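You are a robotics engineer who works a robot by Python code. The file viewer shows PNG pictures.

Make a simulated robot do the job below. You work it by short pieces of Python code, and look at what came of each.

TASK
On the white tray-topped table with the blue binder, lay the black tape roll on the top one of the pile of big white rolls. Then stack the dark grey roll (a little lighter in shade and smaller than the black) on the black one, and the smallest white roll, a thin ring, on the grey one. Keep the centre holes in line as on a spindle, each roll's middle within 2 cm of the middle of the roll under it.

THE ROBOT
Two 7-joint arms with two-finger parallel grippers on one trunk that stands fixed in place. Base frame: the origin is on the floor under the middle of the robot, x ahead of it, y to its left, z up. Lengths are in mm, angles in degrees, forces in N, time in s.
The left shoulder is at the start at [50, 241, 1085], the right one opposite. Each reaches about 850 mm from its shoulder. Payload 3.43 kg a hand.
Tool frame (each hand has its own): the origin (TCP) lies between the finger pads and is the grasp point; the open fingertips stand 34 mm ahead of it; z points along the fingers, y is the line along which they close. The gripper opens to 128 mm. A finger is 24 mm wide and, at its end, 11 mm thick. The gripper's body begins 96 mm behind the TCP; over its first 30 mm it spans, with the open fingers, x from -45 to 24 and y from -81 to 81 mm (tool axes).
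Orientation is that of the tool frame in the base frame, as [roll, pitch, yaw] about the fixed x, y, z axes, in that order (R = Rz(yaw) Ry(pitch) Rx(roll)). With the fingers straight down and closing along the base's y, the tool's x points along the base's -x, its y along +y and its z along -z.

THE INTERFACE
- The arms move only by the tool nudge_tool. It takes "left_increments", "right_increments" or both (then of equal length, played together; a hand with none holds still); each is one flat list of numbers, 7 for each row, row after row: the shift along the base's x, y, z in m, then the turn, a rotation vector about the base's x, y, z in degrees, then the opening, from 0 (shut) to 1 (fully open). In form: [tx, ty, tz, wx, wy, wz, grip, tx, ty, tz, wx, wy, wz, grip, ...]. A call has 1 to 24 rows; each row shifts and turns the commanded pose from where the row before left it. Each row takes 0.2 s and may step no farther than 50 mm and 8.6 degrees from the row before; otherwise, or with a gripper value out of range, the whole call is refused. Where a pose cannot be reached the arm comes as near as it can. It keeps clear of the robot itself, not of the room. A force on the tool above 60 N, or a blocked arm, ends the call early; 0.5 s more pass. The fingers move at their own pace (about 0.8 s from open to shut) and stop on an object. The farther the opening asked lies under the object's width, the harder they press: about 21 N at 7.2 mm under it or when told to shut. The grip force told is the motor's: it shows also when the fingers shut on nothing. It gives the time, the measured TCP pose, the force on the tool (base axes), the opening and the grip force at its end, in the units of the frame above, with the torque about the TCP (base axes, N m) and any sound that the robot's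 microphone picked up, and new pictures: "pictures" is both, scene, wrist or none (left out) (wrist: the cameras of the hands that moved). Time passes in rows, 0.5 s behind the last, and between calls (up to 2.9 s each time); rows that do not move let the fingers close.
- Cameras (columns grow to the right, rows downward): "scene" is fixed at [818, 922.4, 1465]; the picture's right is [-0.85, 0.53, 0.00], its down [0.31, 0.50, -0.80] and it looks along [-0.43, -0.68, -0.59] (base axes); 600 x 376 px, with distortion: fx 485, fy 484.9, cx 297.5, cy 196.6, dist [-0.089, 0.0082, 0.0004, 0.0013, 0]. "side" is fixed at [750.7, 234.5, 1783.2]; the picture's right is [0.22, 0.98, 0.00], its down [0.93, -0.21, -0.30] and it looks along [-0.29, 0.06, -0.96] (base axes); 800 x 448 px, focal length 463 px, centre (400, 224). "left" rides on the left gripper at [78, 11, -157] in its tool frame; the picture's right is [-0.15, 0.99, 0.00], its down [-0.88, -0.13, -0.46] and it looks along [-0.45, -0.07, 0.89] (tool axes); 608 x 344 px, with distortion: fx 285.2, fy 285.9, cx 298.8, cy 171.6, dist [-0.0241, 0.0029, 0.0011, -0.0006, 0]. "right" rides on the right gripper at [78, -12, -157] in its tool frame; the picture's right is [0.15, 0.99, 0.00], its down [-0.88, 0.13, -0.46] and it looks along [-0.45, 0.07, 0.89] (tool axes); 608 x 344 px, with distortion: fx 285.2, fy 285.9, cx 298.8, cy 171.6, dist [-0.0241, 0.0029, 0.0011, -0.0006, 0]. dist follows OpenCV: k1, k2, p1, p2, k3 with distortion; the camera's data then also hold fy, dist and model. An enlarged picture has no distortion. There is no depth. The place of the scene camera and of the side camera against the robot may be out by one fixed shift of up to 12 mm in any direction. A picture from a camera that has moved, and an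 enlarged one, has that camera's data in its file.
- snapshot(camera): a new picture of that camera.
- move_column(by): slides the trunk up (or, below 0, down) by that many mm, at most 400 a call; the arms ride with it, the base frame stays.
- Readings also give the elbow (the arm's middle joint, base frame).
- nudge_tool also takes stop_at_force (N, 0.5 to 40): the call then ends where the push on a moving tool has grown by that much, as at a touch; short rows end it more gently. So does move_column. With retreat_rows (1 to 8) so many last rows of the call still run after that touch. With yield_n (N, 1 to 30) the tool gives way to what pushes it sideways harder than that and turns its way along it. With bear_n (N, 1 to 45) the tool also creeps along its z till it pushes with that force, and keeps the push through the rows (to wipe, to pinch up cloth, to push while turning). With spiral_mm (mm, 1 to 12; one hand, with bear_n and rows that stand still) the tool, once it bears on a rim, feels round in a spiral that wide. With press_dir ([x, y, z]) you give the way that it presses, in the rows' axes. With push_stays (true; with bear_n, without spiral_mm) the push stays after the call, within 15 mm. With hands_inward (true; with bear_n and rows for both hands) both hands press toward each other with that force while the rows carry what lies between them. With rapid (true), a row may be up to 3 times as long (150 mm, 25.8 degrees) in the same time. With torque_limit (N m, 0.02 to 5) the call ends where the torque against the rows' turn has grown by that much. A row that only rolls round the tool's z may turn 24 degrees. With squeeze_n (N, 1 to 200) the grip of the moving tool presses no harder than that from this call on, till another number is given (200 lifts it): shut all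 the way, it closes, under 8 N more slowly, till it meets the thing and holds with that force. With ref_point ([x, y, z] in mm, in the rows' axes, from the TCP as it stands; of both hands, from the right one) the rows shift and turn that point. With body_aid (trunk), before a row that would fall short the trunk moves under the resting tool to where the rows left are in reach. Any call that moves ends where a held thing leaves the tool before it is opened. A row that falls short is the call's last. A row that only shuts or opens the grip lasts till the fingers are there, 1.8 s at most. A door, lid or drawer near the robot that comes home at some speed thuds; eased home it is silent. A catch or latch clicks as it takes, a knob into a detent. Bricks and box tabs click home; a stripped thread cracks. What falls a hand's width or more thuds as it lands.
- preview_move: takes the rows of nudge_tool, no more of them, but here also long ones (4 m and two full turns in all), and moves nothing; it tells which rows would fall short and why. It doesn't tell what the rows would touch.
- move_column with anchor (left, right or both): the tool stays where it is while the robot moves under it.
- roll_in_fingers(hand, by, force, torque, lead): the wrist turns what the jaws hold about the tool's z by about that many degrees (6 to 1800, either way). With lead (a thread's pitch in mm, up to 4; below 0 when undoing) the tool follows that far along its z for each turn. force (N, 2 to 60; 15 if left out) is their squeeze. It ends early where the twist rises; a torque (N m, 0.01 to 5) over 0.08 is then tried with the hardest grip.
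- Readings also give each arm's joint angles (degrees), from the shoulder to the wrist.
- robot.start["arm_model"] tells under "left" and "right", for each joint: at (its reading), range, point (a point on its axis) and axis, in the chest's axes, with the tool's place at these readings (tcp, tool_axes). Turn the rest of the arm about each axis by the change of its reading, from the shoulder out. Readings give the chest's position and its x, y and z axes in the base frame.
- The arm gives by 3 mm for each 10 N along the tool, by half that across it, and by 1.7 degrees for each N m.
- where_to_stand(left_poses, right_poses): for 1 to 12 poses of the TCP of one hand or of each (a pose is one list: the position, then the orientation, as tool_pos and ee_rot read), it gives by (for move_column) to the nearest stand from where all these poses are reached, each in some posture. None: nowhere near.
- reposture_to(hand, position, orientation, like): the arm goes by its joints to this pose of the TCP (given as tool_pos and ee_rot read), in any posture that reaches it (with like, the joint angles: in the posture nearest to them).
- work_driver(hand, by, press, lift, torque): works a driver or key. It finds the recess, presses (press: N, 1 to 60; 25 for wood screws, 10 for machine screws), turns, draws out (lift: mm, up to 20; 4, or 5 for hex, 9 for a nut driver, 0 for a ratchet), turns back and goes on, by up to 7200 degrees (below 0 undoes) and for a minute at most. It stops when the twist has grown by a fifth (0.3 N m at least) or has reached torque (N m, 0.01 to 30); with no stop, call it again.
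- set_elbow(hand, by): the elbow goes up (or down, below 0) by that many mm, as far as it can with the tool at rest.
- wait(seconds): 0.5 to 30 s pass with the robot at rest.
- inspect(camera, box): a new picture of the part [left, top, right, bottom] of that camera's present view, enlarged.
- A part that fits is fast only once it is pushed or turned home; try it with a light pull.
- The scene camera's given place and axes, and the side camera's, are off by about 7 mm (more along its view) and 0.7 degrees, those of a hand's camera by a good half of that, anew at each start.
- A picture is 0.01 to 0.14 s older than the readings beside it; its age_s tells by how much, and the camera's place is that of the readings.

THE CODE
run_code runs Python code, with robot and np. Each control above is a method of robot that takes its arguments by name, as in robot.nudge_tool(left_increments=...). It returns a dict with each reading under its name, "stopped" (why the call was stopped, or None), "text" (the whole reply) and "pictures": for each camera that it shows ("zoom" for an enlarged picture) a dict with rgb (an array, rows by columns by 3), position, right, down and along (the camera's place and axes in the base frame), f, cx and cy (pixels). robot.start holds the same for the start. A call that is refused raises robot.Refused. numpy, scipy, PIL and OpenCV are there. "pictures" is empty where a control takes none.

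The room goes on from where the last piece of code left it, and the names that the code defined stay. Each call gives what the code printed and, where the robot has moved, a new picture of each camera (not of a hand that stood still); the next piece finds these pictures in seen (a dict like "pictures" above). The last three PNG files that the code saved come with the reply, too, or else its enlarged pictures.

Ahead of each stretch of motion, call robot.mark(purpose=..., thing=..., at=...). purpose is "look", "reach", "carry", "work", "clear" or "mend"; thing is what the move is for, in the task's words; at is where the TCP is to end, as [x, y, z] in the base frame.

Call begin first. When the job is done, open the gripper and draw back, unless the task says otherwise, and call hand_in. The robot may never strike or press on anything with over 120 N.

Request:
begin()

```text
The code runs in /workdir/runs/start0.
t: 0.0
left_tool_pos: [374.2, 399.0, 1113.9]
left_ee_rot: [-179.9, -0.1, 180.0]
left_force: [-0.5, -0.1, 0.6]
left_wrist_torque: [-0.01, -0.02, -0.02]
left_opening: 127.9
left_grip_force: 0.0
left_joint angles: [-7.2, 128.1, 26.0, 93.6, 129.5, -101.0, 19.0]
left_elbow: [94.0, 479.4, 1280.8]
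right_tool_pos: [437.5, 45.8, 1083.4]
right_ee_rot: [-180.0, 0.0, -180.0]
right_force: [-0.2, 0.4, -0.3]
right_wrist_torque: [0.01, 0.03, 0.01]
right_opening: 128.1
right_grip_force: 0.0
right_joint angles: [113.6, -1.4, -77.7, 64.7, -72.5, 109.8, -108.3]
right_elbow: [330.5, -214.4, 1212.9]
trunk travel left (down, up): [-257.0, 145.0]
chest position: [-0.4, 0.4, 1085.3]
chest axes: [[1.0, 0.0, 0.0], [0.0, 1.0, 0.0], [0.0, 0.0, 1.0]]
at 0 s; pictures: scene, right, left, side
```

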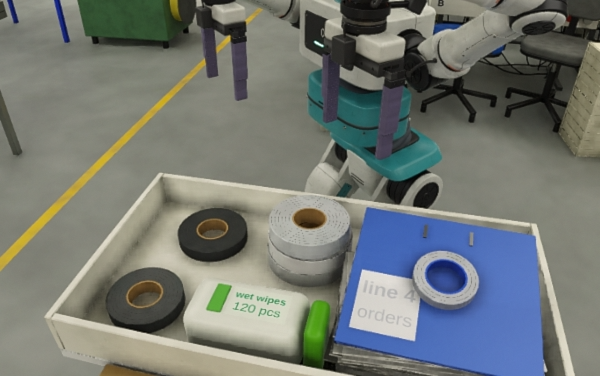

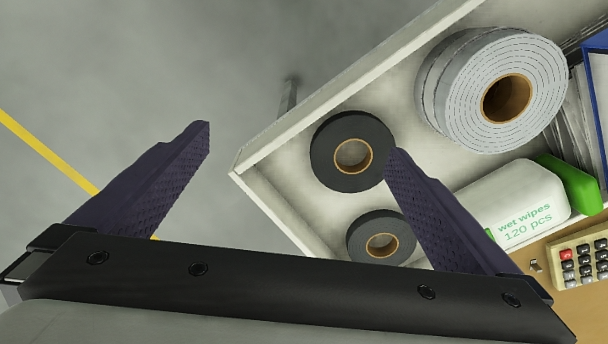

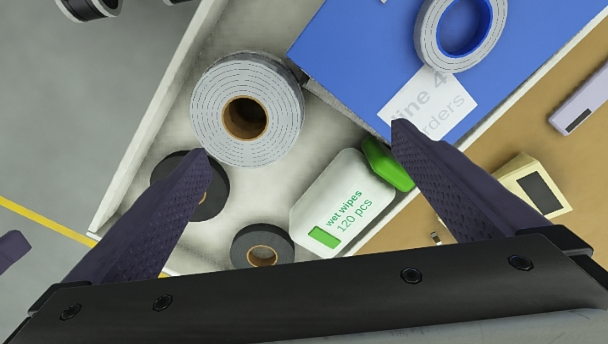

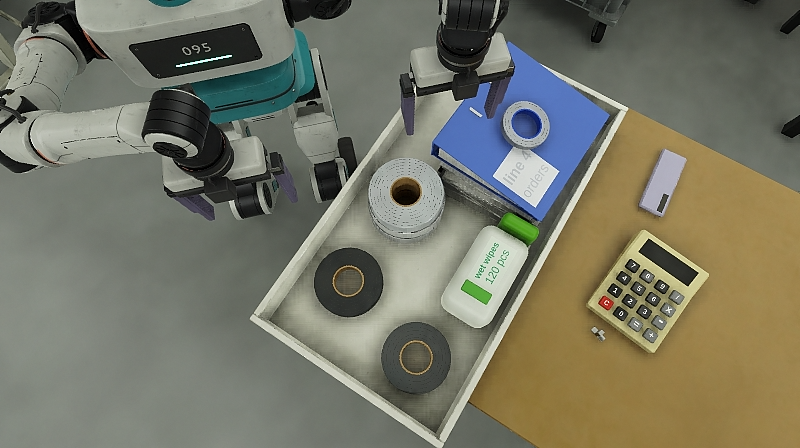

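```python
import json
from PIL import Image
S=robot.start
print(S.keys())
for k,p in S['pictures'].items():
    print(k,{a:b for a,b in p.items() if a!='rgb'})
print(S['arm_model'])
Z={}
def insp(name,cam,box):
    r=robot.inspect(camera=cam,box=box)
    p=r['pictures']['zoom']; Z[name]=p
    Image.fromarray(p['rgb']).save(name+'.png')
    print(name,p['rgb'].shape,{a:b for a,b in p.items() if a!='rgb'})
    return p
insp('side_dark','side',[290,230,490,410])
insp('side_pile','side',[340,140,480,260])
insp('side_ring','side',[470,80,590,180])
```

```text
dict_keys(['stopped', 'text', 't', 'left_tool_pos', 'left_ee_rot', 'left_force', 'left_wrist_torque', 'left_opening', 'left_grip_force', 'left_joint angles', 'left_elbow', 'right_tool_pos', 'right_ee_rot', 'right_force', 'right_wrist_torque', 'right_opening', 'right_grip_force', 'right_joint angles', 'right_elbow', 'trunk travel left (down, up)', 'chest position', 'chest axes', 'pictures', 'arm_model'])
scene {'position': array([ 818. ,  922.4, 1465. ]), 'right': array([-0.8481,  0.5298,  0.    ]), 'down': array([ 0.3144,  0.5034, -0.8048]), 'along': array([-0.4264, -0.6826, -0.5935]), 'f': 485.0, 'cx': 297.5, 'cy': 196.6, 'fy': 484.9, 'dist': array([-0.089 ,  0.0082,  0.0004,  0.0013,  0.    ]), 'model': 'radial', 'age_s': 0.043}
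right {'position': array([ 359.5,   35.4, 1240.7]), 'right': array([-1.455e-01,  9.893e-01, -3.000e-04]), 'down': array([0.8802, 0.1296, 0.4566]), 'along': array([ 0.4517,  0.0662, -0.8897]), 'f': 285.2, 'cx': 298.8, 'cy': 171.6, 'fy': 285.9, 'dist': array([-0.0241,  0.0029,  0.0011, -0.0006,  0.    ]), 'model': 'radial', 'age_s': 0.04}
left {'position': array([ 295.9,  409.5, 1271.1]), 'right': array([1.447e-01, 9.895e-01, 6.000e-04]), 'down': array([ 0.8803, -0.129 ,  0.4565]), 'along': array([ 0.4517, -0.0656, -0.8898]), 'f': 285.2, 'cx': 298.8, 'cy': 171.6, 'fy': 285.9, 'dist': array([-0.0241,  0.0029,  0.0011, -0.0006,  0.    ]), 'model': 'radial', 'age_s': 0.04}
side {'position': array([ 750.7,  234.5, 1783.2]), 'right': array([0.2176, 0.976 , 0.    ]), 'down': array([ 0.9324, -0.2079, -0.2956]), 'along': array([-0.2885,  0.0643, -0.9553]), 'f': 463.1, 'cx': 400.0, 'cy': 224.0, 'age_s': 0.039}
{'left': {'at': [-7.23, 128.08, 26.01, 93.56, 129.53, -101.0, 18.97], 'range': [[-66.0, 170.0], [-23.0, 147.0], [-147.0, 147.0], [2.0, 144.0], [-164.0, 164.0], [-115.0, 115.0], [-172.0, 172.0]], 'point': [[50.0, 176.7, 0.0], [50.0, 241.1, 0.0], [57.2, 314.4, 56.9], [92.8, 479.8, 194.3], [184.6, 464.5, 225.1], [374.0, 399.5, 264.0], [374.0, 399.5, 209.0]], 'axis': [[0.0, -1.0, 0.0], [0.9921, 0.0, -0.1258], [-0.0776, -0.7871, -0.6119], [0.346, 0.5543, -0.757], [-0.9284, 0.3188, -0.1909], [-0.3247, -0.9458, -0.0002], [-0.0002, -0.0002, 1.0]], 'slides': [False, False, False, False, False, False, False], 'tcp': [374.0, 399.5, 28.0], 'tool_axes': [[-1.0, -0.0004, -0.0002], [-0.0004, 1.0, 0.0002], [0.0002, 0.0002, -1.0]]}, 'right': {'at': [113.61, -1.42, -77.69, 64.69, -72.53, 109.78, -108.28], 'range': [[-66.0, 170.0], [-23.0, 147.0], [-147.0, 147.0], [2.0, 144.0], [-164.0, 164.0],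 [-115.0, 115.0], [-172.0, 172.0]], 'point': [[50.0, -176.8, 0.0], [50.0, -241.2, 0.0], [135.2, -238.8, 37.2], [331.8, -213.9, 127.8], [377.5, -136.1, 166.0], [437.6, 46.2, 235.2], [437.6, 46.2, 180.2]], 'axis': [[0.0, -1.0, 0.0], [0.4005, 0.0, -0.9163], [0.916, 0.0247, 0.4004], [-0.3865, -0.2132, 0.8973], [0.2943, 0.8935, 0.3391], [-0.9498, 0.3129, -0.0001], [0.0003, 0.0006, -1.0]], 'slides': [False, False, False, False, False, False, False], 'tcp': [437.7, 46.3, -0.8], 'tool_axes': [[-1.0, -0.0007, -0.0003], [-0.0007, 1.0, 0.0006], [0.0003, 0.0006, -1.0]]}}
side_dark (448, 800, 3) {'position': array([ 750.7,  234.5, 1783.2]), 'right': array([0.2176, 0.976 , 0.    ]), 'down': array([ 0.9324, -0.2079, -0.2956]), 'along': array([-0.2885,  0.0643, -0.9553]), 'f': 1152.7, 'cx': 424.9, 'cy': -14.9, 'age_s': 0.039}
side_pile (448, 800, 3) {'position': array([ 750.7,  234.5, 1783.2]), 'right': array([0.2176, 0.976 , 0.    ]), 'down': array([ 0.9324, -0.2079, -0.2956]), 'along': array([-0.2885,  0.0643, -0.9553]), 'f': 1729.0, 'cx': 362.7, 'cy': 313.6, 'age_s': 0.039}
side_ring (448, 800, 3) {'position': array([ 750.7,  234.5, 1783.2]), 'right': array([0.2176, 0.976 , 0.    ]), 'down': array([ 0.9324, -0.2079, -0.2956]), 'along': array([-0.2885,  0.0643, -0.9553]), 'f': 2074.9, 'cx': -182.4, 'cy': 645.1, 'age_s': 0.039}
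at 0 s; pictures: side_dark.png, side_pile.png, side_ring.png
```

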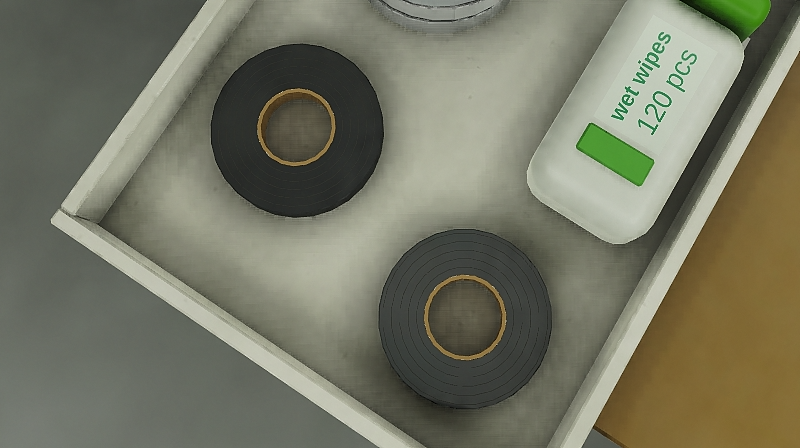

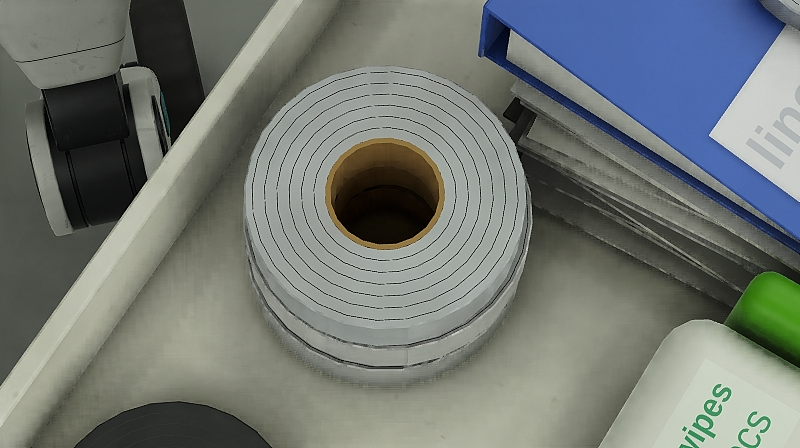

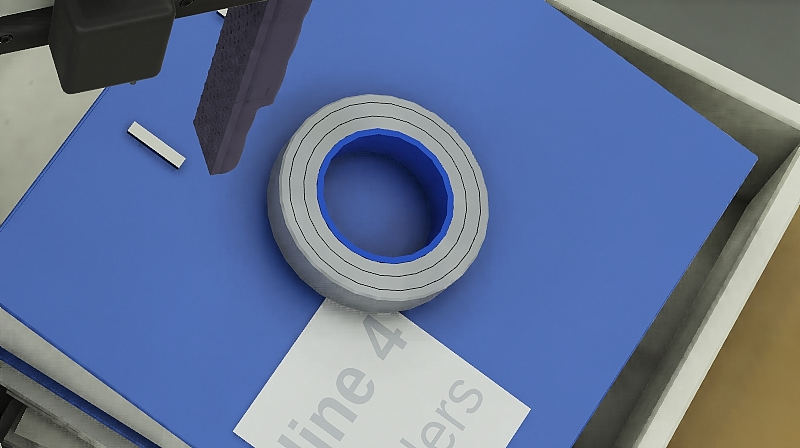

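```python
insp('scene_dark','scene',[85,195,265,345])
insp('scene_pile','scene',[245,180,375,300])
insp('scene_ring','scene',[390,230,510,325])
```

```text
scene_dark (377, 600, 3) {'position': array([ 818. ,  922.4, 1465. ]), 'right': array([-0.8481,  0.5298,  0.    ]), 'down': array([ 0.3144,  0.5034, -0.8048]), 'along': array([-0.4264, -0.6826, -0.5935]), 'f': 1184.5, 'cx': 606.5, 'cy': 4.0, 'age_s': 0.043}
scene_pile (377, 600, 3) {'position': array([ 818. ,  922.4, 1465. ]), 'right': array([-0.8481,  0.5298,  0.    ]), 'down': array([ 0.3144,  0.5034, -0.8048]), 'along': array([-0.4264, -0.6826, -0.5935]), 'f': 1513.8, 'cx': 260.6, 'cy': 52.0, 'age_s': 0.043}
scene_ring (377, 600, 3) {'position': array([ 818. ,  922.4, 1465. ]), 'right': array([-0.8481,  0.5298,  0.    ]), 'down': array([ 0.3144,  0.5034, -0.8048]), 'along': array([-0.4264, -0.6826, -0.5935]), 'f': 1867.7, 'cx': -296.9, 'cy': -129.3, 'age_s': 0.043}
at 0 s; pictures: scene_dark.png, scene_pile.png, scene_ring.png
```

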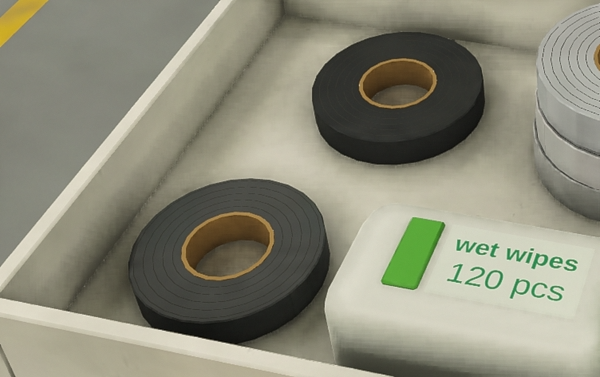

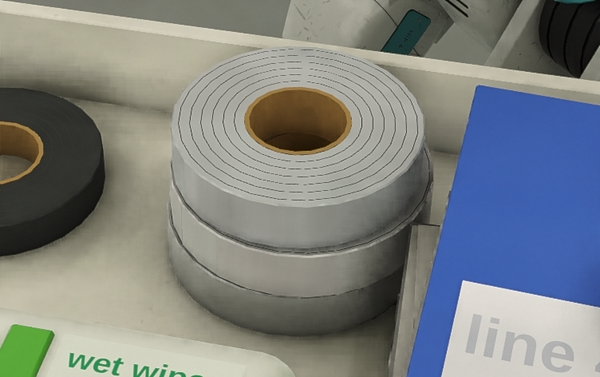

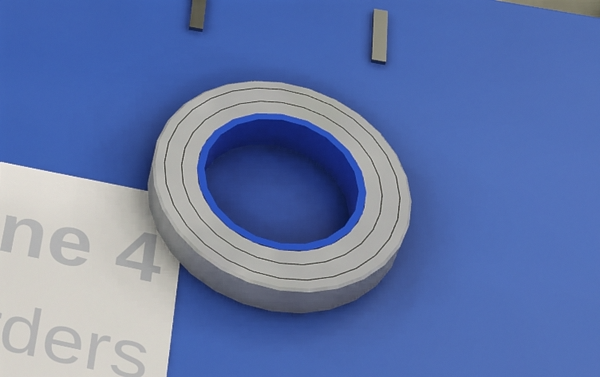

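```python
insp('right_black','right',[290,95,420,205])
insp('right_grey','right',[325,195,440,280])
insp('right_pile','right',[400,15,590,165])
```

```text
right_black (346, 608, 3) {'position': array([ 359.5,   35.4, 1240.7]), 'right': array([-1.455e-01,  9.893e-01, -3.000e-04]), 'down': array([0.8802, 0.1296, 0.4566]), 'along': array([ 0.4517,  0.0662, -0.8897]), 'f': 892.0, 'cx': 126.7, 'cy': 240.9, 'age_s': 0.04}
right_grey (346, 608, 3) {'position': array([ 359.5,   35.4, 1240.7]), 'right': array([-1.455e-01,  9.893e-01, -3.000e-04]), 'down': array([0.8802, 0.1296, 0.4566]), 'along': array([ 0.4517,  0.0662, -0.8897]), 'f': 1150.6, 'cx': -36.6, 'cy': -94.1, 'age_s': 0.04}
right_pile (346, 608, 3) {'position': array([ 359.5,   35.4, 1240.7]), 'right': array([-1.455e-01,  9.893e-01, -3.000e-04]), 'down': array([0.8802, 0.1296, 0.4566]), 'along': array([ 0.4517,  0.0662, -0.8897]), 'f': 635.6, 'cx': -112.5, 'cy': 360.3, 'age_s': 0.04}
at 0 s; pictures: right_black.png, right_grey.png, right_pile.png
```

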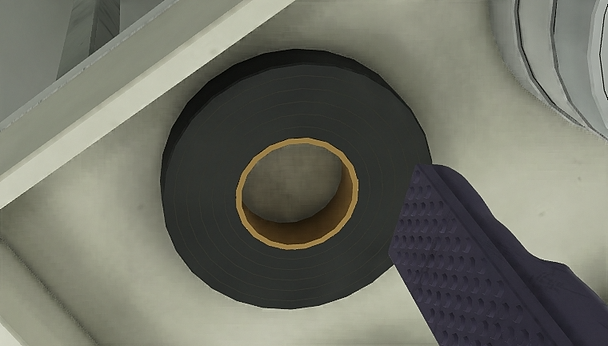

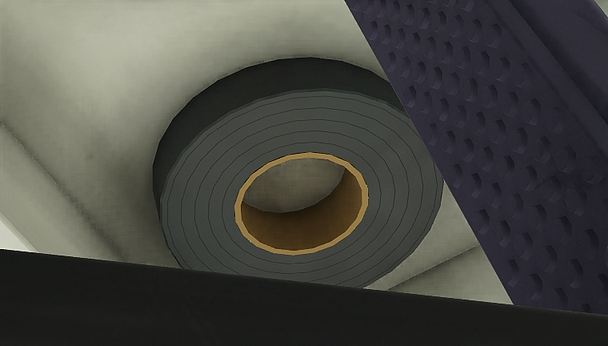

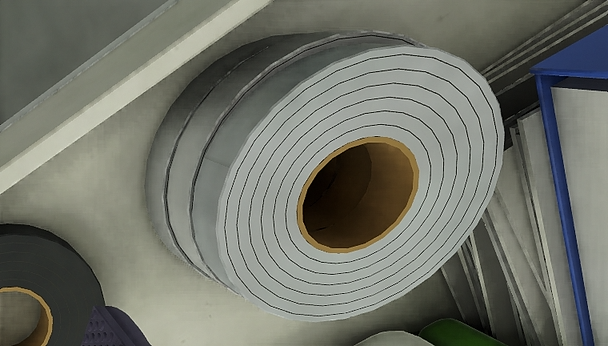

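```python
insp('left_pile','left',[170,40,330,180])
insp('left_grey','left',[210,205,320,285])
insp('left_ring','left',[395,0,535,90])
```

```text
left_pile (346, 608, 3) {'position': array([ 295.9,  409.5, 1271.1]), 'right': array([1.447e-01, 9.895e-01, 6.000e-04]), 'down': array([ 0.8803, -0.129 ,  0.4565]), 'along': array([ 0.4517, -0.0656, -0.8898]), 'f': 698.0, 'cx': 424.5, 'cy': 324.9, 'age_s': 0.04}
left_grey (346, 608, 3) {'position': array([ 295.9,  409.5, 1271.1]), 'right': array([1.447e-01, 9.895e-01, 6.000e-04]), 'down': array([ 0.8803, -0.129 ,  0.4565]), 'along': array([ 0.4517, -0.0656, -0.8898]), 'f': 1228.7, 'cx': 450.1, 'cy': -143.8, 'age_s': 0.04}
left_ring (346, 608, 3) {'position': array([ 295.9,  409.5, 1271.1]), 'right': array([1.447e-01, 9.895e-01, 6.000e-04]), 'down': array([ 0.8803, -0.129 ,  0.4565]), 'along': array([ 0.4517, -0.0656, -0.8898]), 'f': 1047.6, 'cx': -319.5, 'cy': 646.4, 'age_s': 0.04}
at 0 s; pictures: left_pile.png, left_grey.png, left_ring.png
```

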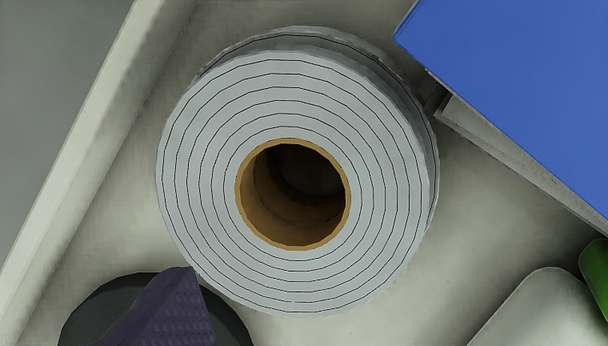

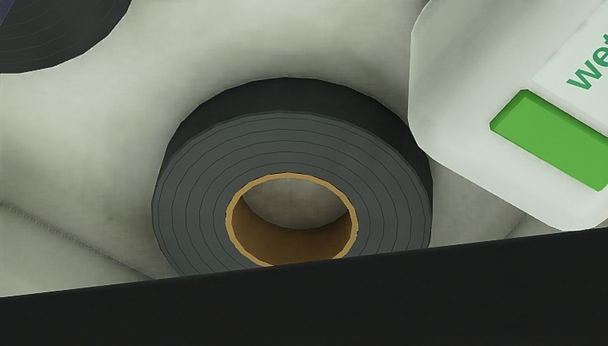

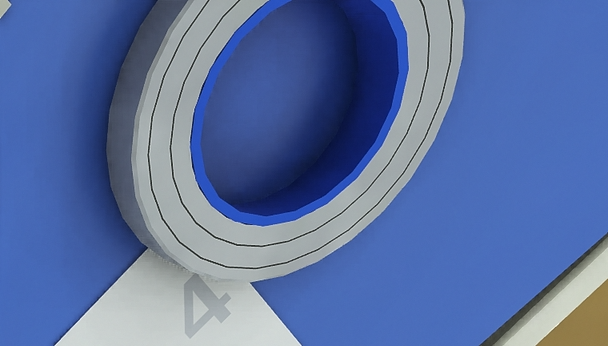

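```python
import cv2
from scipy.optimize import least_squares
from scipy.spatial.transform import Rotation as Rot
def ray(p,u,v):
    x=(u-p['cx'])/p['f']; y=(v-p['cy'])/p.get('fy',p['f'])
    if 'dist' in p:
        K=np.array([[p['f'],0,p['cx']],[0,p['fy'],p['cy']],[0,0,1]])
        x,y=cv2.undistortPoints(np.array([[[u,v]]],float),K,np.array(p['dist']))[0,0]
    d=p['along']+x*p['right']+y*p['down']; return d/np.linalg.norm(d)
def proj(p,X):
    X=np.atleast_2d(X)-p['position']
    z=X@p['along']; x=X@p['right']/z; y=X@p['down']/z
    if 'dist' in p:
        k1,k2,p1,p2,k3=p['dist']; r2=x*x+y*y; s=1+k1*r2+k2*r2**2+k3*r2**3
        x,y=x*s+2*p1*x*y+p2*(r2+2*x*x), y*s+p1*(r2+2*y*y)+2*p2*x*y
    return np.c_[p['cx']+p['f']*x,p['cy']+p.get('fy',p['f'])*y]
def tri(obs):
    A=np.zeros((3,3));b=np.zeros(3)
    for p,u,v in obs:
        d=ray(p,u,v);M=np.eye(3)-np.outer(d,d);A+=M;b+=M@p['position']
    X=np.linalg.solve(A,b)
    res=[]
    for p,u,v in obs:
        d=ray(p,u,v);w=X-p['position'];res.append(round(float(np.linalg.norm(w-d*(w@d))),1))
    return X.round(1),res
def onz(p,u,v,z):
    d=ray(p,u,v);return p['position']+d*(z-p['position'][2])/d[2]
def core(p,seed,kind='o'):
    hsv=cv2.cvtColor(p['rgb'],cv2.COLOR_RGB2HSV).astype(int)
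    if kind=='o':
        m=((hsv[...,0]>=8)&(hsv[...,0]<=26)&(hsv[...,1]>95)&(hsv[...,2]>70)).astype(np.uint8)
    m=cv2.morphologyEx(m,cv2.MORPH_CLOSE,np.ones((3,3),np.uint8))
    cs,_=cv2.findContours(m,cv2.RETR_EXTERNAL,cv2.CHAIN_APPROX_NONE)
    cs=[c for c in cs if len(c)>40]
    c=min(cs,key=lambda c:np.linalg.norm(c[:,0].mean(0)-seed))
    h=cv2.convexHull(c)
    pts=np.array([q for q in c[:,0] if abs(cv2.pointPolygonTest(h,(float(q[0]),float(q[1])),True))<1.2])
    e=cv2.fitEllipse(pts.astype(np.float32))
    return e,pts
seeds={'black':{'side_dark':(297,127),'scene_dark':(398,83),'right_black':(297,193)},
 'grey':{'side_dark':(465,317),'scene_dark':(228,245),'right_grey':(301,203),'left_grey':(291,220)},
 'pile':{'side_pile':(385,194),'scene_pile':(298,121),'right_pile':(358,195),'left_pile':(293,194)}}
C={}
for n,d in seeds.items():
    obs=[]
    for k,s in d.items():
        e,pts=core(Z[k],np.array(s));C[n,k]=(e,pts);print(n,k,np.round(e[0],1),np.round(e[1],1))
        obs.append((Z[k],*e[0]))
    print(n,tri(obs))
    import itertools
    ks=list(d)
    for i,j in itertools.combinations(range(len(obs)),2): print('   ',ks[i],ks[j],tri([obs[i],obs[j]]))
print('ring',tri([(Z['side_ring'],385.5,195.5),(Z['scene_ring'],281,182),(Z['left_ring'],300,96)]))
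```

```text
black side_dark [295.9 126.8] [75.1 77.9]
black scene_dark [397.3  82.9] [49.1 78.3]
black right_black [296.7 193.2] [108.7 123.7]
black (array([550.5, 158.8, 792.8]), [5.7, 6.1, 6.0])
    side_dark scene_dark (array([556.1, 164.8, 804.9]), [1.0, 1.0])
    side_dark right_black (array([550.1, 162. , 777.2]), [1.1, 1.1])
    scene_dark right_black (array([548.7, 154.7, 792.9]), [4.9, 4.9])
grey side_dark [464.7 317. ] [81.3 84.7]
grey scene_dark [227.3 245.7] [64.8 96.2]
grey right_grey [301.  203.4] [ 99.7 134.8]
grey left_grey [290.8 220.7] [ 95.7 132.9]
grey (array([736.1, 264.4, 792.8]), [6.9, 5.2, 5.6, 2.1])
    side_dark scene_dark (array([739. , 270.3, 805.7]), [0.1, 0.1])
    side_dark right_grey (array([739.4, 269.9, 779.3]), [1.5, 1.5])
    side_dark left_grey (array([737.3, 266.6, 793.2]), [4.5, 4.5])
    scene_dark right_grey (array([734.3, 260.8, 792.2]), [4.4, 4.4])
    scene_dark left_grey (array([737. , 261. , 793.8]), [1.9, 1.9])
    right_grey left_grey (array([732.1, 262.7, 793.1]), [2.6, 2.6])
pile side_pile [384.4 193.4] [110.6 118.2]
pile scene_pile [297.7 120.7] [ 66.4 106.1]
pile right_pile [357.3 194.4] [ 97.  136.2]
pile left_pile [292.3 193.8] [108.  118.1]
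pile (array([405.5, 317. , 869.7]), [6.9, 6.3, 4.0, 3.5])
    side_pile scene_pile (array([414. , 321.9, 880.3]), [1.9, 1.9])
    side_pile right_pile (array([403.2, 324.9, 857.7]), [0.4, 0.4])
    side_pile left_pile (array([405. , 319.4, 867.9]), [4.9, 4.9])
    scene_pile right_pile (array([405.2, 313.1, 870.7]), [4.3, 4.3])
    scene_pile left_pile (array([405.6, 311.9, 866.8]), [3.4, 3.4])
    right_pile left_pile (array([401.8, 315.6, 870.7]), [0.4, 0.4])
ring (array([327.3, 596.7, 910.9]), [6.3, 8.0, 7.5])
at 0 s; pictures: none, as the robot has not moved
```

```python
insp('scene_rf','scene',[180,20,280,110])
insp('scene_lf','scene',[305,80,420,170])
insp('side_lf','side',[385,60,525,145])
for h in ['left','right']:
    T=np.array(S[h+'_tool_pos']);R=Rot.from_euler('xyz',S[h+'_ee_rot'],degrees=True).as_matrix()
    for sy in (-1,1):
        P=np.array([[x,sy*y,34] for x in (-12,12) for y in (64,75)])@R.T+T
        for k in (['scene_lf','side_lf'] if h=='left' else ['scene_rf']):
            print(h,sy,k,proj(Z[k],P).round(0).tolist())
```

```text
scene_rf (377, 600, 3) {'position': array([ 818. ,  922.4, 1465. ]), 'right': array([-0.8481,  0.5298,  0.    ]), 'down': array([ 0.3144,  0.5034, -0.8048]), 'along': array([-0.4264, -0.6826, -0.5935]), 'f': 1963.3, 'cx': 578.0, 'cy': 728.4, 'age_s': 0.043}
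scene_lf (377, 600, 3) {'position': array([ 818. ,  922.4, 1465. ]), 'right': array([-0.8481,  0.5298,  0.    ]), 'down': array([ 0.3144,  0.5034, -0.8048]), 'along': array([-0.4264, -0.6826, -0.5935]), 'f': 2001.3, 'cx': 29.1, 'cy': 486.5, 'age_s': 0.043}
side_lf (448, 800, 3) {'position': array([ 750.7,  234.5, 1783.2]), 'right': array([0.2176, 0.976 , 0.    ]), 'down': array([ 0.9324, -0.2079, -0.2956]), 'along': array([-0.2885,  0.0643, -0.9553]), 'f': 2441.0, 'cx': 110.1, 'cy': 864.4, 'age_s': 0.039}
left -1 scene_lf [[164.0, 187.0], [149.0, 176.0], [212.0, 173.0], [197.0, 162.0]]
left -1 side_lf [[168.0, 388.0], [135.0, 395.0], [152.0, 323.0], [119.0, 329.0]]
left 1 scene_lf [[368.0, 329.0], [387.0, 343.0], [418.0, 311.0], [438.0, 324.0]]
left 1 side_lf [[553.0, 311.0], [586.0, 305.0], [533.0, 247.0], [565.0, 241.0]]
right -1 scene_rf [[229.0, 250.0], [221.0, 243.0], [270.0, 241.0], [262.0, 234.0]]
right 1 scene_rf [[336.0, 338.0], [346.0, 347.0], [380.0, 327.0], [390.0, 335.0]]
at 0 s; pictures: scene_rf.png, scene_lf.png, side_lf.png
```

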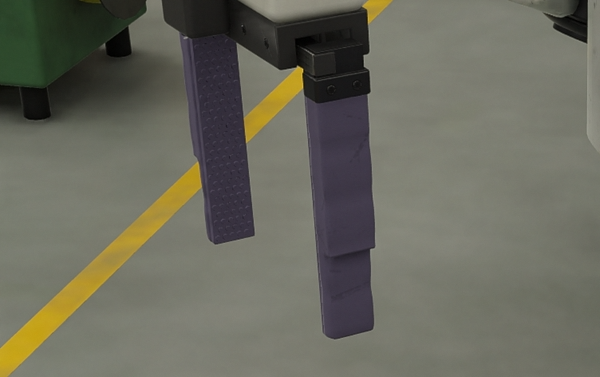

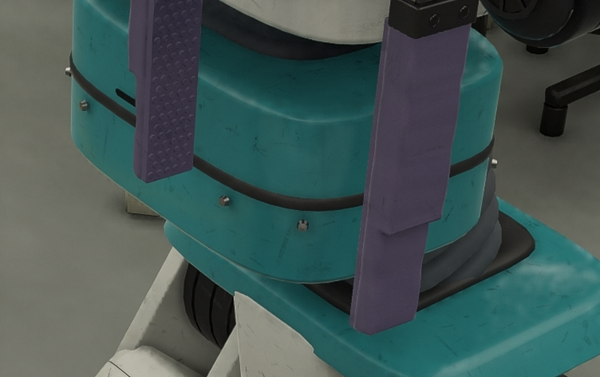

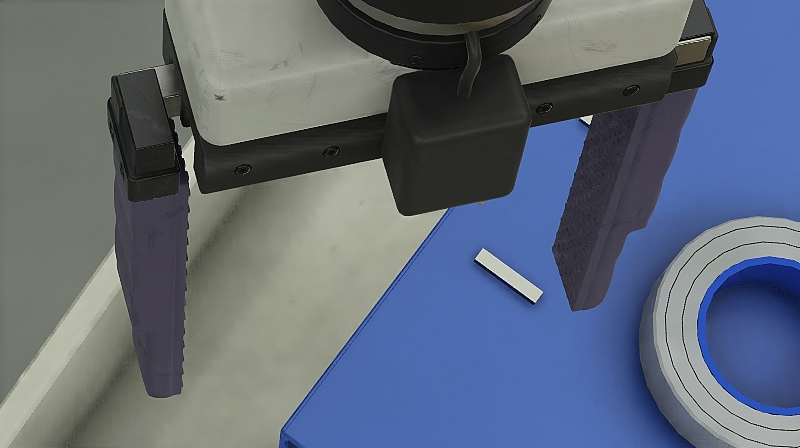

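```python
insp('side_rf','side',[160,145,310,230])
insp('left_f1','left',[150,130,250,200])
insp('left_f2','left',[365,105,465,175])
for h in ['left','right']:
    T=np.array(S[h+'_tool_pos']);R=Rot.from_euler('xyz',S[h+'_ee_rot'],degrees=True).as_matrix()
    for sy in (-1,1):
        P=np.array([[x,sy*y,34] for x in (-12,12) for y in (64,75)])@R.T+T
        for k in (['left_f1','left_f2'] if h=='left' else ['side_rf']):
            print(h,sy,k,proj(Z[k],P).round(0).tolist())
```

```text
side_rf (448, 800, 3) {'position': array([ 750.7,  234.5, 1783.2]), 'right': array([0.2176, 0.976 , 0.    ]), 'down': array([ 0.9324, -0.2079, -0.2956]), 'along': array([-0.2885,  0.0643, -0.9553]), 'f': 2441.0, 'cx': 1269.6, 'cy': 416.4, 'age_s': 0.039}
left_f1 (346, 608, 3) {'position': array([ 295.9,  409.5, 1271.1]), 'right': array([1.447e-01, 9.895e-01, 6.000e-04]), 'down': array([ 0.8803, -0.129 ,  0.4565]), 'along': array([ 0.4517, -0.0656, -0.8898]), 'f': 1402.7, 'cx': 792.1, 'cy': 205.7, 'age_s': 0.04}
left_f2 (346, 608, 3) {'position': array([ 295.9,  409.5, 1271.1]), 'right': array([1.447e-01, 9.895e-01, 6.000e-04]), 'down': array([ 0.8803, -0.129 ,  0.4565]), 'along': array([ 0.4517, -0.0656, -0.8898]), 'f': 1394.3, 'cx': -269.0, 'cy': 328.9, 'age_s': 0.04}
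left -1 left_f1 [[397.0, 218.0], [327.0, 227.0], [352.0, 74.0], [279.0, 84.0]]
left -1 left_f2 [[-662.0, 341.0], [-731.0, 350.0], [-707.0, 198.0], [-779.0, 208.0]]
left 1 left_f1 [[1237.0, 106.0], [1312.0, 96.0], [1237.0, -50.0], [1316.0, -62.0]]
left 1 left_f2 [[173.0, 229.0], [248.0, 219.0], [173.0, 74.0], [252.0, 63.0]]
right -1 side_rf [[282.0, 380.0], [247.0, 388.0], [274.0, 311.0], [240.0, 318.0]]
right 1 side_rf [[684.0, 297.0], [718.0, 290.0], [672.0, 229.0], [706.0, 222.0]]
at 0 s; pictures: side_rf.png, left_f1.png, left_f2.png
```

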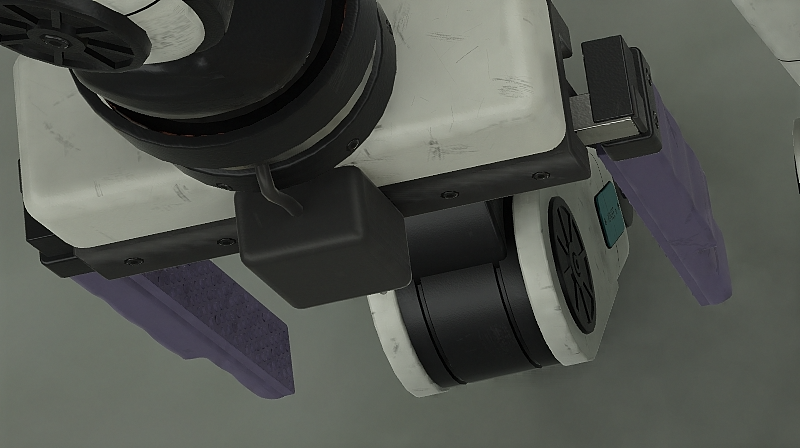

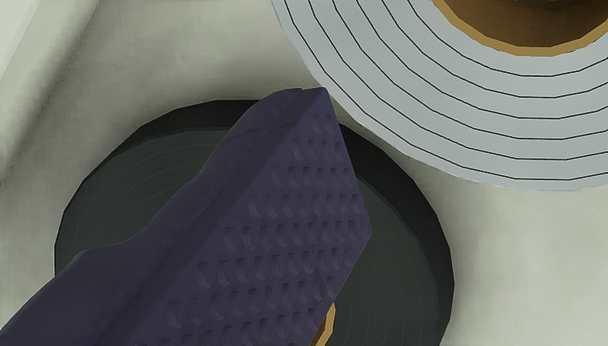

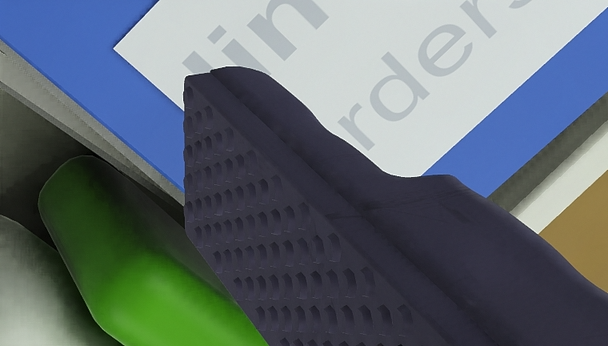

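```python
insp('right_f1','right',[150,105,250,175])
insp('side_tray','side',[240,150,600,448])
insp('scene_tray','scene',[30,160,380,376])
h='right'
T=np.array(S[h+'_tool_pos']);R=Rot.from_euler('xyz',S[h+'_ee_rot'],degrees=True).as_matrix()
for sy,k in ((-1,'right_f1'),(1,'right_black')):
    P=np.array([[x,sy*y,34] for x in (-12,12) for y in (64,)])@R.T+T
    print(h,sy,k,proj(Z[k],P).round(0).tolist())
```

```text
right_f1 (346, 608, 3) {'position': array([ 359.5,   35.4, 1240.7]), 'right': array([-1.455e-01,  9.893e-01, -3.000e-04]), 'down': array([0.8802, 0.1296, 0.4566]), 'along': array([ 0.4517,  0.0662, -0.8897]), 'f': 1399.4, 'cx': 791.4, 'cy': 328.8, 'age_s': 0.04}
side_tray (448, 800, 3) {'position': array([ 750.7,  234.5, 1783.2]), 'right': array([0.2176, 0.976 , 0.    ]), 'down': array([ 0.9324, -0.2079, -0.2956]), 'along': array([-0.2885,  0.0643, -0.9553]), 'f': 696.3, 'cx': 369.9, 'cy': 111.2, 'age_s': 0.039}
scene_tray (377, 600, 3) {'position': array([ 818. ,  922.4, 1465. ]), 'right': array([-0.8481,  0.5298,  0.    ]), 'down': array([ 0.3144,  0.5034, -0.8048]), 'along': array([-0.4264, -0.6826, -0.5935]), 'f': 801.2, 'cx': 461.8, 'cy': 64.8, 'age_s': 0.043}
right -1 right_f1 [[345.0, 227.0], [346.0, 71.0]]
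right 1 right_black [[377.0, 247.0], [406.0, 156.0]]
at 0 s; pictures: right_f1.png, side_tray.png, scene_tray.png
```

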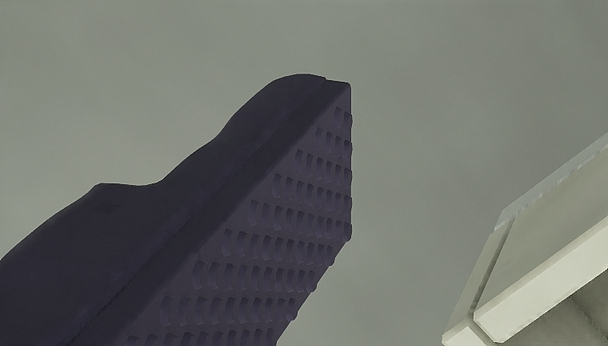

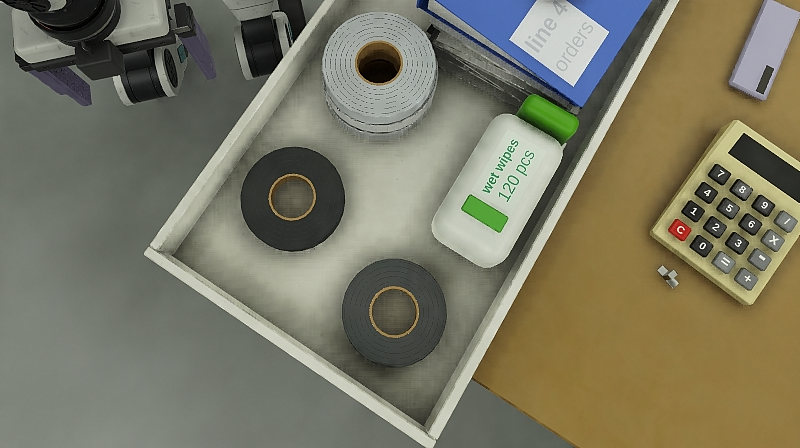

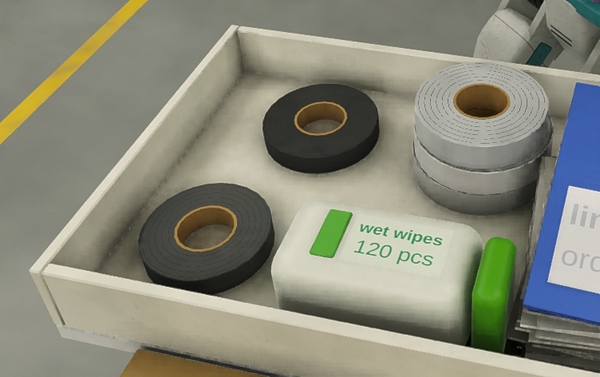

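```python
def pose(st,h): return np.array(st[h+'_tool_pos'],float),Rot.from_euler('xyz',st[h+'_ee_rot'],degrees=True).as_matrix()
cams=['scene','side','left','right']
def corr(p,c):
    # c: 3 shift + 3 rot (deg), both in camera axes
    M=np.c_[p['right'],p['down'],p['along']]
    U,_,Vt=np.linalg.svd(M);M=U@Vt
    q=dict(p);q['position']=p['position']+M@c[:3]
    M2=M@Rot.from_rotvec(c[3:6],degrees=True).as_matrix()
    q['right'],q['down'],q['along']=M2.T
    return q
fing=[('scene_lf','left',-1,-1,146,182),('scene_lf','left',-1,1,192,168),('scene_lf','left',1,-1,351,324),
('scene_rf','right',-1,-1,214,244),('scene_rf','right',-1,1,255,235),('scene_rf','right',1,-1,323,333),
('side_lf','left',-1,-1,181,393),('side_lf','left',1,-1,572,311),('side_lf','left',1,1,553,249),
('side_rf','right',-1,-1,294,393),('side_rf','right',-1,1,287,325),('side_rf','right',1,-1,701,306),
('left_f1','left',-1,-1,371,232),('left_f1','left',-1,1,326,87),('left_f2','left',1,-1,185,230),('left_f2','left',1,1,186,75),
('right_f1','right',-1,-1,351,238),('right_f1','right',-1,1,350,82),('right_black','right',1,-1,388,254),('right_black','right',1,1,417,164)]
ringpts={'side_ring':[(317,190),(378,128),(454,203),(392,264),(335,144),(430,152),(436,248),(340,243)],
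 'scene_ring':[(197,170),(266,114),(366,195),(298,250),(222,123),(333,137),(343,238),(228,228)],
 'left_ring':[(191,150),(262,226),(409,55),(237,0),(394,0),(361,164),(206,202),(205,68)]}
circ=[(n,k,C[n,k][1][::max(1,len(C[n,k][1])//16)]+0.5) for (n,k) in C if k!='left_grey']
g=C['grey','left_grey'][1];g=g[g[:,1]<250];circ.append(('grey','left_grey',g[::len(g)//14]+0.5))
circ+=[('ring',k,np.array(v,float)) for k,v in ringpts.items()]
names=['black','grey','pile','ring']
feat={'gA':[('side_dark',590,123),('scene_dark',413,218),('left_grey',526,90)],
'gB':[('side_dark',576,148),('scene_dark',445,223)] }
feat={'c1':[('side_dark',51,220),('scene_tray',232,25)],
'c2':[('side_tray',434,452),('scene_tray',29,270)]}
feat={}
def unpack(x):
    cc={c:x[6*i:6*i+6] for i,c in enumerate(cams)}
    ob={n:x[24+4*i:28+4*i] for i,n in enumerate(names)}
    return cc,ob,x[40:43]
def resid(x,verbose=False):
    cc,ob,fg=unpack(x);r=[]
    for c in cams:
        s=(7,0.5) if c in('scene','side') else (2.5,0.3)
        r+=list(cc[c][:3]/s[0])+list(cc[c][3:]/s[1])
    r+=list((fg-[12,64,34])/[0.5,0.7,0.7])
    Q={k:corr(Z[k],cc[k.split('_')[0]]) for k in set([f[0] for f in fing]+[c[1] for c in circ])}
    for k,h,sy,sx,u,v in fing:
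        T,R=pose(S,h);P=R@(fg*[sx,sy,1])+T
        e=proj(Q[k],P)[0]-[u,v]; r+=list(e/(2.0 if k[0]=='s' else 3))
        if verbose: print(k,e.round(1))
    for n,k,pts in circ:
        o=ob[n];q=Q[k]
        P=np.array([onz(q,u,v,o[2]) for u,v in pts])
        e=np.linalg.norm(P[:,:2]-o[:2],axis=1)-o[3]
        r+=list(e/0.8)
        if verbose: print(n,k,e.mean().round(2),e.std().round(2))
    return np.array(r)
x0=np.r_[np.zeros(24),550,159,793,33,736,264,793,34,405,317,870,33,327,597,910,32,12,64,34]
sol=least_squares(resid,x0);resid(sol.x,True)
CC,OB,FG=unpack(sol.x)
sd=np.sqrt(np.diag(np.linalg.inv(sol.jac.T@sol.jac)))
for c in cams: print(c,CC[c].round(2))
for i,n in enumerate(names): print(n,OB[n].round(1),sd[24+4*i:28+4*i].round(1))
print(FG)
```

```text
scene_lf [-0.9 -0.8]
scene_lf [-0.5 -1.2]
scene_lf [-2.9  0.7]
scene_rf [-0.1 -0.8]
scene_rf [-0.9 -1.1]
scene_rf [-1.   0.1]
side_lf [ 0.8 -0.5]
side_lf [0.7 0.9]
side_lf [-0.2  0.4]
side_rf [ 0.9 -0.3]
side_rf [ 0.1 -0.7]
side_rf [0.4 0.3]
left_f1 [ 2.2 -0.3]
left_f1 [-0.7  0.4]
left_f2 [ 1.3 -0.6]
left_f2 [-0.6 -2. ]
right_f1 [-1.  -2.3]
right_f1 [0.2 1.5]
right_black [-0.6 -2.2]
right_black [-1.2 -1.2]
black side_dark -0.16 0.35
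black scene_dark 0.18 0.33
black right_black -0.02 0.23
grey side_dark -0.16 0.38
grey scene_dark 0.2 0.26
grey right_grey 0.08 0.3
pile side_pile 0.07 0.19
pile scene_pile -0.32 0.23
pile right_pile 0.21 0.18
pile left_pile 0.04 0.27
grey left_grey -0.14 0.24
ring side_ring -0.63 1.54
ring scene_ring 2.05 1.87
ring left_ring -1.41 1.97
scene [ 2.28 -3.03 -7.1  -0.39  0.34  0.08]
side [-2.19 -2.67  3.13 -0.01 -0.27  0.3 ]
left [ 0.31 -1.17  6.05  0.03  0.14  0.62]
right [-2.62 -2.59 -0.22 -0.37  0.25  0.16]
black [547.5 157.9 790.   33.7] [0.7 0.5 1.1 0.1]
grey [734.1 263.8 791.3  33.8] [0.9 0.5 1.3 0.1]
pile [403.8 318.3 867.8  33.3] [0.6 0.4 0.9 0.1]
ring [325.  597.4 907.1  34.8] [0.6 0.8 1.  0.2]
[11.72705667 64.78975048 33.5051731 ]
at 0 s; pictures: none, as the robot has not moved
```

```python
def onplane(p,u,v,c,n):
    d=ray(p,u,v);return p['position']+d*((c-p['position'])@n)/(d@n)
def resid2(x,verbose=False):
    cc,ob,fg=unpack(x);r=[]
    for c in cams:
        s=(7,0.5) if c in('scene','side') else (3,0.3)
        r+=list(cc[c][:3]/s[0])+list(cc[c][3:]/s[1])
    r+=list((fg-[12,64,34])/[0.5,0.7,0.7])
    Q={k:corr(Z[k],cc[k.split('_')[0]]) for k in set([f[0] for f in fing]+[c[1] for c in circ])}
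    for k,h,sy,sx,u,v in fing:
        T,R=pose(S,h);P=R@(fg*[sx,sy,1])+T
        e=proj(Q[k],P)[0]-[u,v]; r+=list(e/(2.0 if k[0]=='s' else 3))
    for n,k,pts in circ:
        o=ob[n];q=Q[k]
        nn=np.array([0,0,1.]) if n!='ring' else np.r_[x[43:45],1]
        P=np.array([onplane(q,u,v,o[:3],nn) for u,v in pts])
        e=np.linalg.norm(P-o[:3],axis=1)-o[3]
        r+=list(e/0.8)
        if verbose: print(n,k,e.mean().round(2),e.std().round(2))
    return np.array(r)
sol=least_squares(resid2,np.r_[sol.x[:43],0,0]);resid2(sol.x,True)
CC,OB,FG=unpack(sol.x)
for c in cams: print(c,CC[c].round(2))
for i,n in enumerate(names): print(n,OB[n].round(1))
nring=np.r_[sol.x[43:45],1];nring/=np.linalg.norm(nring);print(FG,nring,np.degrees(np.arccos(nring[2])))
Q={k:corr(Z[k],CC[k.split('_')[0]]) for k in Z}
up=np.array([0,0,1.])
def rad(k,n,pts,nn=up):
    return [round(float(np.linalg.norm(onplane(Q[k],u,v,OB[n][:3],nn)-OB[n][:3])),1) for u,v in pts]
print('black R',rad('side_dark','black',[(211,130),(384,128),(298,43)]),rad('right_black','black',[(285,309)]),rad('scene_dark','black',[(312,92),(400,32),(485,78)]))
print('grey R',rad('side_dark','grey',[(378,318),(552,318),(465,229)]),rad('scene_dark','grey',[(128,268),(240,179),(327,228)]))
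print('pile R',rad('side_pile','pile',[(245,195),(385,66),(527,195)]),rad('left_pile','pile',[(156,185),(295,318)]))
print('ring R',rad('side_ring','ring',[(489,205),(378,94),(279,185)],nring),rad('scene_ring','ring',[(411,195),(265,81),(152,165)],nring),rad('left_ring','ring',[(240,281),(464,40),(131,150)],nring))
def height(k,n,R,pts,nn=up):
    out=[]
    for u,v in pts:
        hs=np.arange(5,130,0.1)
        e=[abs(np.linalg.norm(onplane(Q[k],u,v,OB[n][:3]-nn*h,nn)-(OB[n][:3]-nn*h))-R) for h in hs]
        out.append(round(float(hs[np.argmin(e)]),1))
    return out
print('black h',height('scene_dark','black',73.5,[(385,164)]),height('right_black','black',73.5,[(300,49)]),height('right_black','black',30.7,[(290,222)]))
print('grey h',height('scene_dark','grey',71,[(215,343)]),height('right_grey','grey',71,[(305,57)]),height('left_grey','grey',71,[(290,77)]))
print('pile h',height('scene_pile','pile',80,[(295,335)]))
print('ring h',height('scene_ring','ring',52,[(300,313)],nring),height('left_ring','ring',52,[(107,140)],nring))
```

```text
black side_dark -0.17 0.36
black scene_dark 0.25 0.32
black right_black -0.08 0.23
grey side_dark -0.15 0.39
grey scene_dark 0.25 0.25
grey right_grey 0.02 0.28
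pile side_pile 0.05 0.18
pile scene_pile -0.18 0.24
pile right_pile 0.15 0.16
pile left_pile -0.02 0.28
grey left_grey -0.15 0.24
ring side_ring -0.24 0.6
ring scene_ring -0.11 0.52
ring left_ring 0.35 1.44
scene [-1.6   0.71 -8.27 -0.16  0.59 -0.1 ]
side [ 0.08 -1.13  4.    0.11 -0.43  0.29]
left [ 0.87 -0.63  6.79  0.24  0.02  0.49]
right [-2.54 -1.96  0.08 -0.16  0.23  0.14]
black [546.5 157.6 789.2  33.8]
grey [733.3 263.7 789.6  33.8]
pile [403.  318.  867.5  33.3]
ring [324.1 597.3 906.   34.6]
[11.72490839 64.71294887 33.61229744] [0.09245444 0.12440497 0.98791476] 8.91668813963438
black R [74.1, 76.1, 75.1] [73.9] [74.2, 73.4, 76.7]
grey R [71.8, 71.7, 71.6] [71.7, 70.2, 73.2]
pile R [79.2, 78.9, 80.0] [78.7, 79.5]
ring R [51.9, 52.6, 51.6] [52.4, 52.2, 52.9] [52.5, 52.8, 51.9]
black h [27.5] [31.6] [28.4]
grey h [24.0] [29.1] [28.8]
pile h [109.2]
ring h [17.6] [14.8]
at 0 s; pictures: none, as the robot has not moved
```

```python
insp('side_bind','side',[420,35,630,230])
insp('scene_bind','scene',[320,195,560,376])
insp('left_bind','left',[275,0,560,160])
```

```text
side_bind (448, 800, 3) {'position': array([ 750.7,  234.5, 1783.2]), 'right': array([0.2176, 0.976 , 0.    ]), 'down': array([ 0.9324, -0.2079, -0.2956]), 'along': array([-0.2885,  0.0643, -0.9553]), 'f': 1064.0, 'cx': 112.8, 'cy': 434.2, 'age_s': 0.039}
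scene_bind (377, 600, 3) {'position': array([ 818. ,  922.4, 1465. ]), 'right': array([-0.8481,  0.5298,  0.    ]), 'down': array([ 0.3144,  0.5034, -0.8048]), 'along': array([-0.4264, -0.6826, -0.5935]), 'f': 971.1, 'cx': 4.6, 'cy': 3.2, 'age_s': 0.043}
left_bind (346, 608, 3) {'position': array([ 295.9,  409.5, 1271.1]), 'right': array([1.447e-01, 9.895e-01, 6.000e-04]), 'down': array([ 0.8803, -0.129 ,  0.4565]), 'along': array([ 0.4517, -0.0656, -0.8898]), 'f': 591.5, 'cx': 49.7, 'cy': 367.8, 'age_s': 0.04}
at 0 s; pictures: side_bind.png, scene_bind.png, left_bind.png
```

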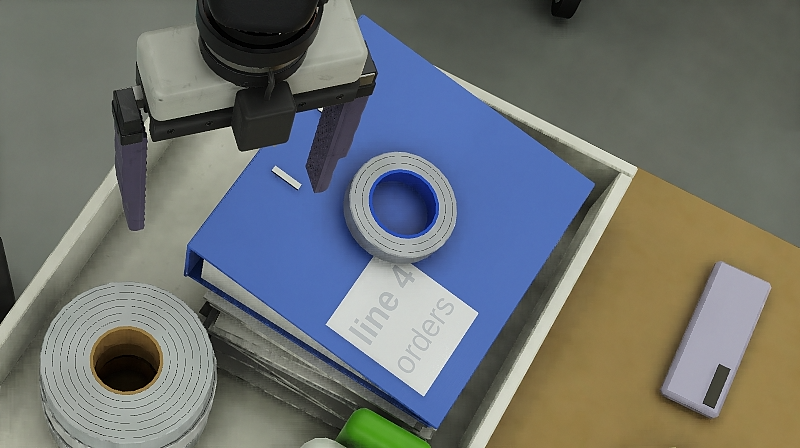

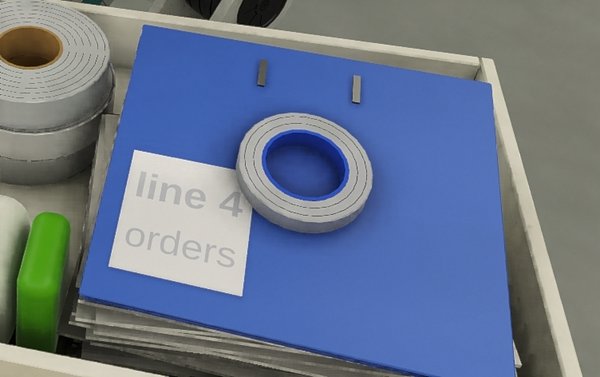

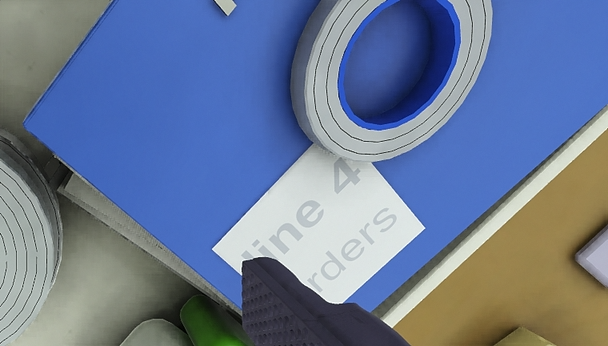

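```python
Q={k:corr(Z[k],CC[k.split('_')[0]]) for k in Z}
for k in cams: Q[k]=corr(S['pictures'][k],CC[k])
def T3(*o): return tri([(Q[k],u,v) for k,u,v in o])
B=[T3(('side_bind',188,245),('scene_bind',143,25),('left_bind',23,122)),
T3(('side_bind',363,15),('scene_bind',491,84)),
T3(('side_bind',438,426),('scene_bind',79,294)),
T3(('side_bind',326,325),('scene_bind',134,150),('left_bind',212,249)),
T3(('side_bind',478,313),('scene_bind',242,296),('left_bind',425,228)),
T3(('side_bind',423,396),('scene_bind',108,266))]
for b in B: print(b)
P=np.array([b[0] for b in B]);co=np.linalg.lstsq(np.c_[P[:,:2],np.ones(len(P))],P[:,2],rcond=None)[0]
nb=np.array([-co[0],-co[1],1]);nb/=np.linalg.norm(nb)
print(nb,np.degrees(np.arccos(nb[2])),(np.c_[P[:,:2],np.ones(len(P))]@co-P[:,2]).round(1),'ring top above cover',(OB['ring'][:3]-P.mean(0))@nb)
print('tray corner',T3(('side_dark',51,220),('scene_tray',232,25),('right',229,174)))
print('tray corner2',T3(('side_tray',434,452),('scene_tray',29,270)))
print('floor corner',T3(('side_dark',100,222),('scene_tray',243,72)))
print('wipes',T3(('side_dark',576,148),('scene_dark',413,218),('left_grey',490,125)),T3(('side_dark',590,123),('scene_dark',445,223),('left_grey',526,90)))
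print('wipes outline',[onz(Q['side_dark'],u,v,830).round(0) for u,v in [(527,185),(540,205),(600,240),(625,243),(645,228)]])
# overlays
def circle(c,R,n=up,N=120):
    a=np.cross(n,[0,1,0]);a/=np.linalg.norm(a);b=np.cross(n,a);t=np.linspace(0,2*np.pi,N)
    return np.array(c)+R*(np.outer(np.cos(t),a)+np.outer(np.sin(t),b))
def overlay(q,curves,name,s=2):
    im=cv2.resize(q['rgb'],None,fx=s,fy=s,interpolation=cv2.INTER_CUBIC).copy()
    for cv_,col in curves:
        for u,v in proj(q,cv_)*s: 
            if abs(u)<1e4 and abs(v)<1e4: cv2.circle(im,(int(u),int(v)),1,col,-1)
    Image.fromarray(im).save(name)
RR={'black':74.5,'grey':71.5,'pile':79.3,'ring':52.4};HH={'black':28,'grey':28.5,'pile':106,'ring':18}
cur=[]
for n in names:
    nn=nb if n=='ring' else up
    cur+=[(circle(OB[n][:3],RR[n],nn),(255,0,0)),(circle(OB[n][:3]-nn*HH[n],RR[n],nn),(0,255,0)),(circle(OB[n][:3]-nn*HH[n],30.7,nn,50),(0,255,255)),(circle(OB[n][:3],30.7,nn,50),(255,0,255))]
overlay(Q['scene_dark'],cur,'o1.png');overlay(Q['right_black'],cur,'o2.png');overlay(Q['scene_ring'],cur,'o3.png')
```

```text
(array([323.7, 392.7, 911.5]), [0.4, 1.0, 0.6])
(array([120.6, 618.6, 911.9]), [0.5, 0.5])
(array([527.7, 577.3, 863.3]), [1.6, 1.6])
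(array([418.3, 499.6, 888.8]), [0.2, 0.1, 0.2])
(array([431.4, 645.9, 869.7]), [0.7, 0.4, 0.6])
(array([497.7, 571.3, 868.5]), [0.5, 0.5])
[0.12739062 0.11291364 0.98540456] 9.801124840621057 [ 0.4  0.3  1.  -1.4 -0.8  0.4] ring top above cover 17.334216390937826
tray corner (array([586.2, -46.6, 833.4]), [0.9, 0.1, 0.9])
tray corner2 (array([904.6, 272. , 837.7]), [1.3, 1.3])
floor corner (array([586.8, -27.2, 762.8]), [1.6, 1.6])
wipes (array([627.2, 377.9, 861.9]), [0.3, 0.3, 0.3]) (array([610.6, 394.4, 862.7]), [0.6, 0.2, 0.7])
wipes outline [array([644., 336., 830.]), array([662., 342., 830.]), array([700., 382., 830.]), array([706., 401., 830.]), array([698., 420., 830.])]
at 0 s; pictures: o1.png, o2.png, o3.png
```

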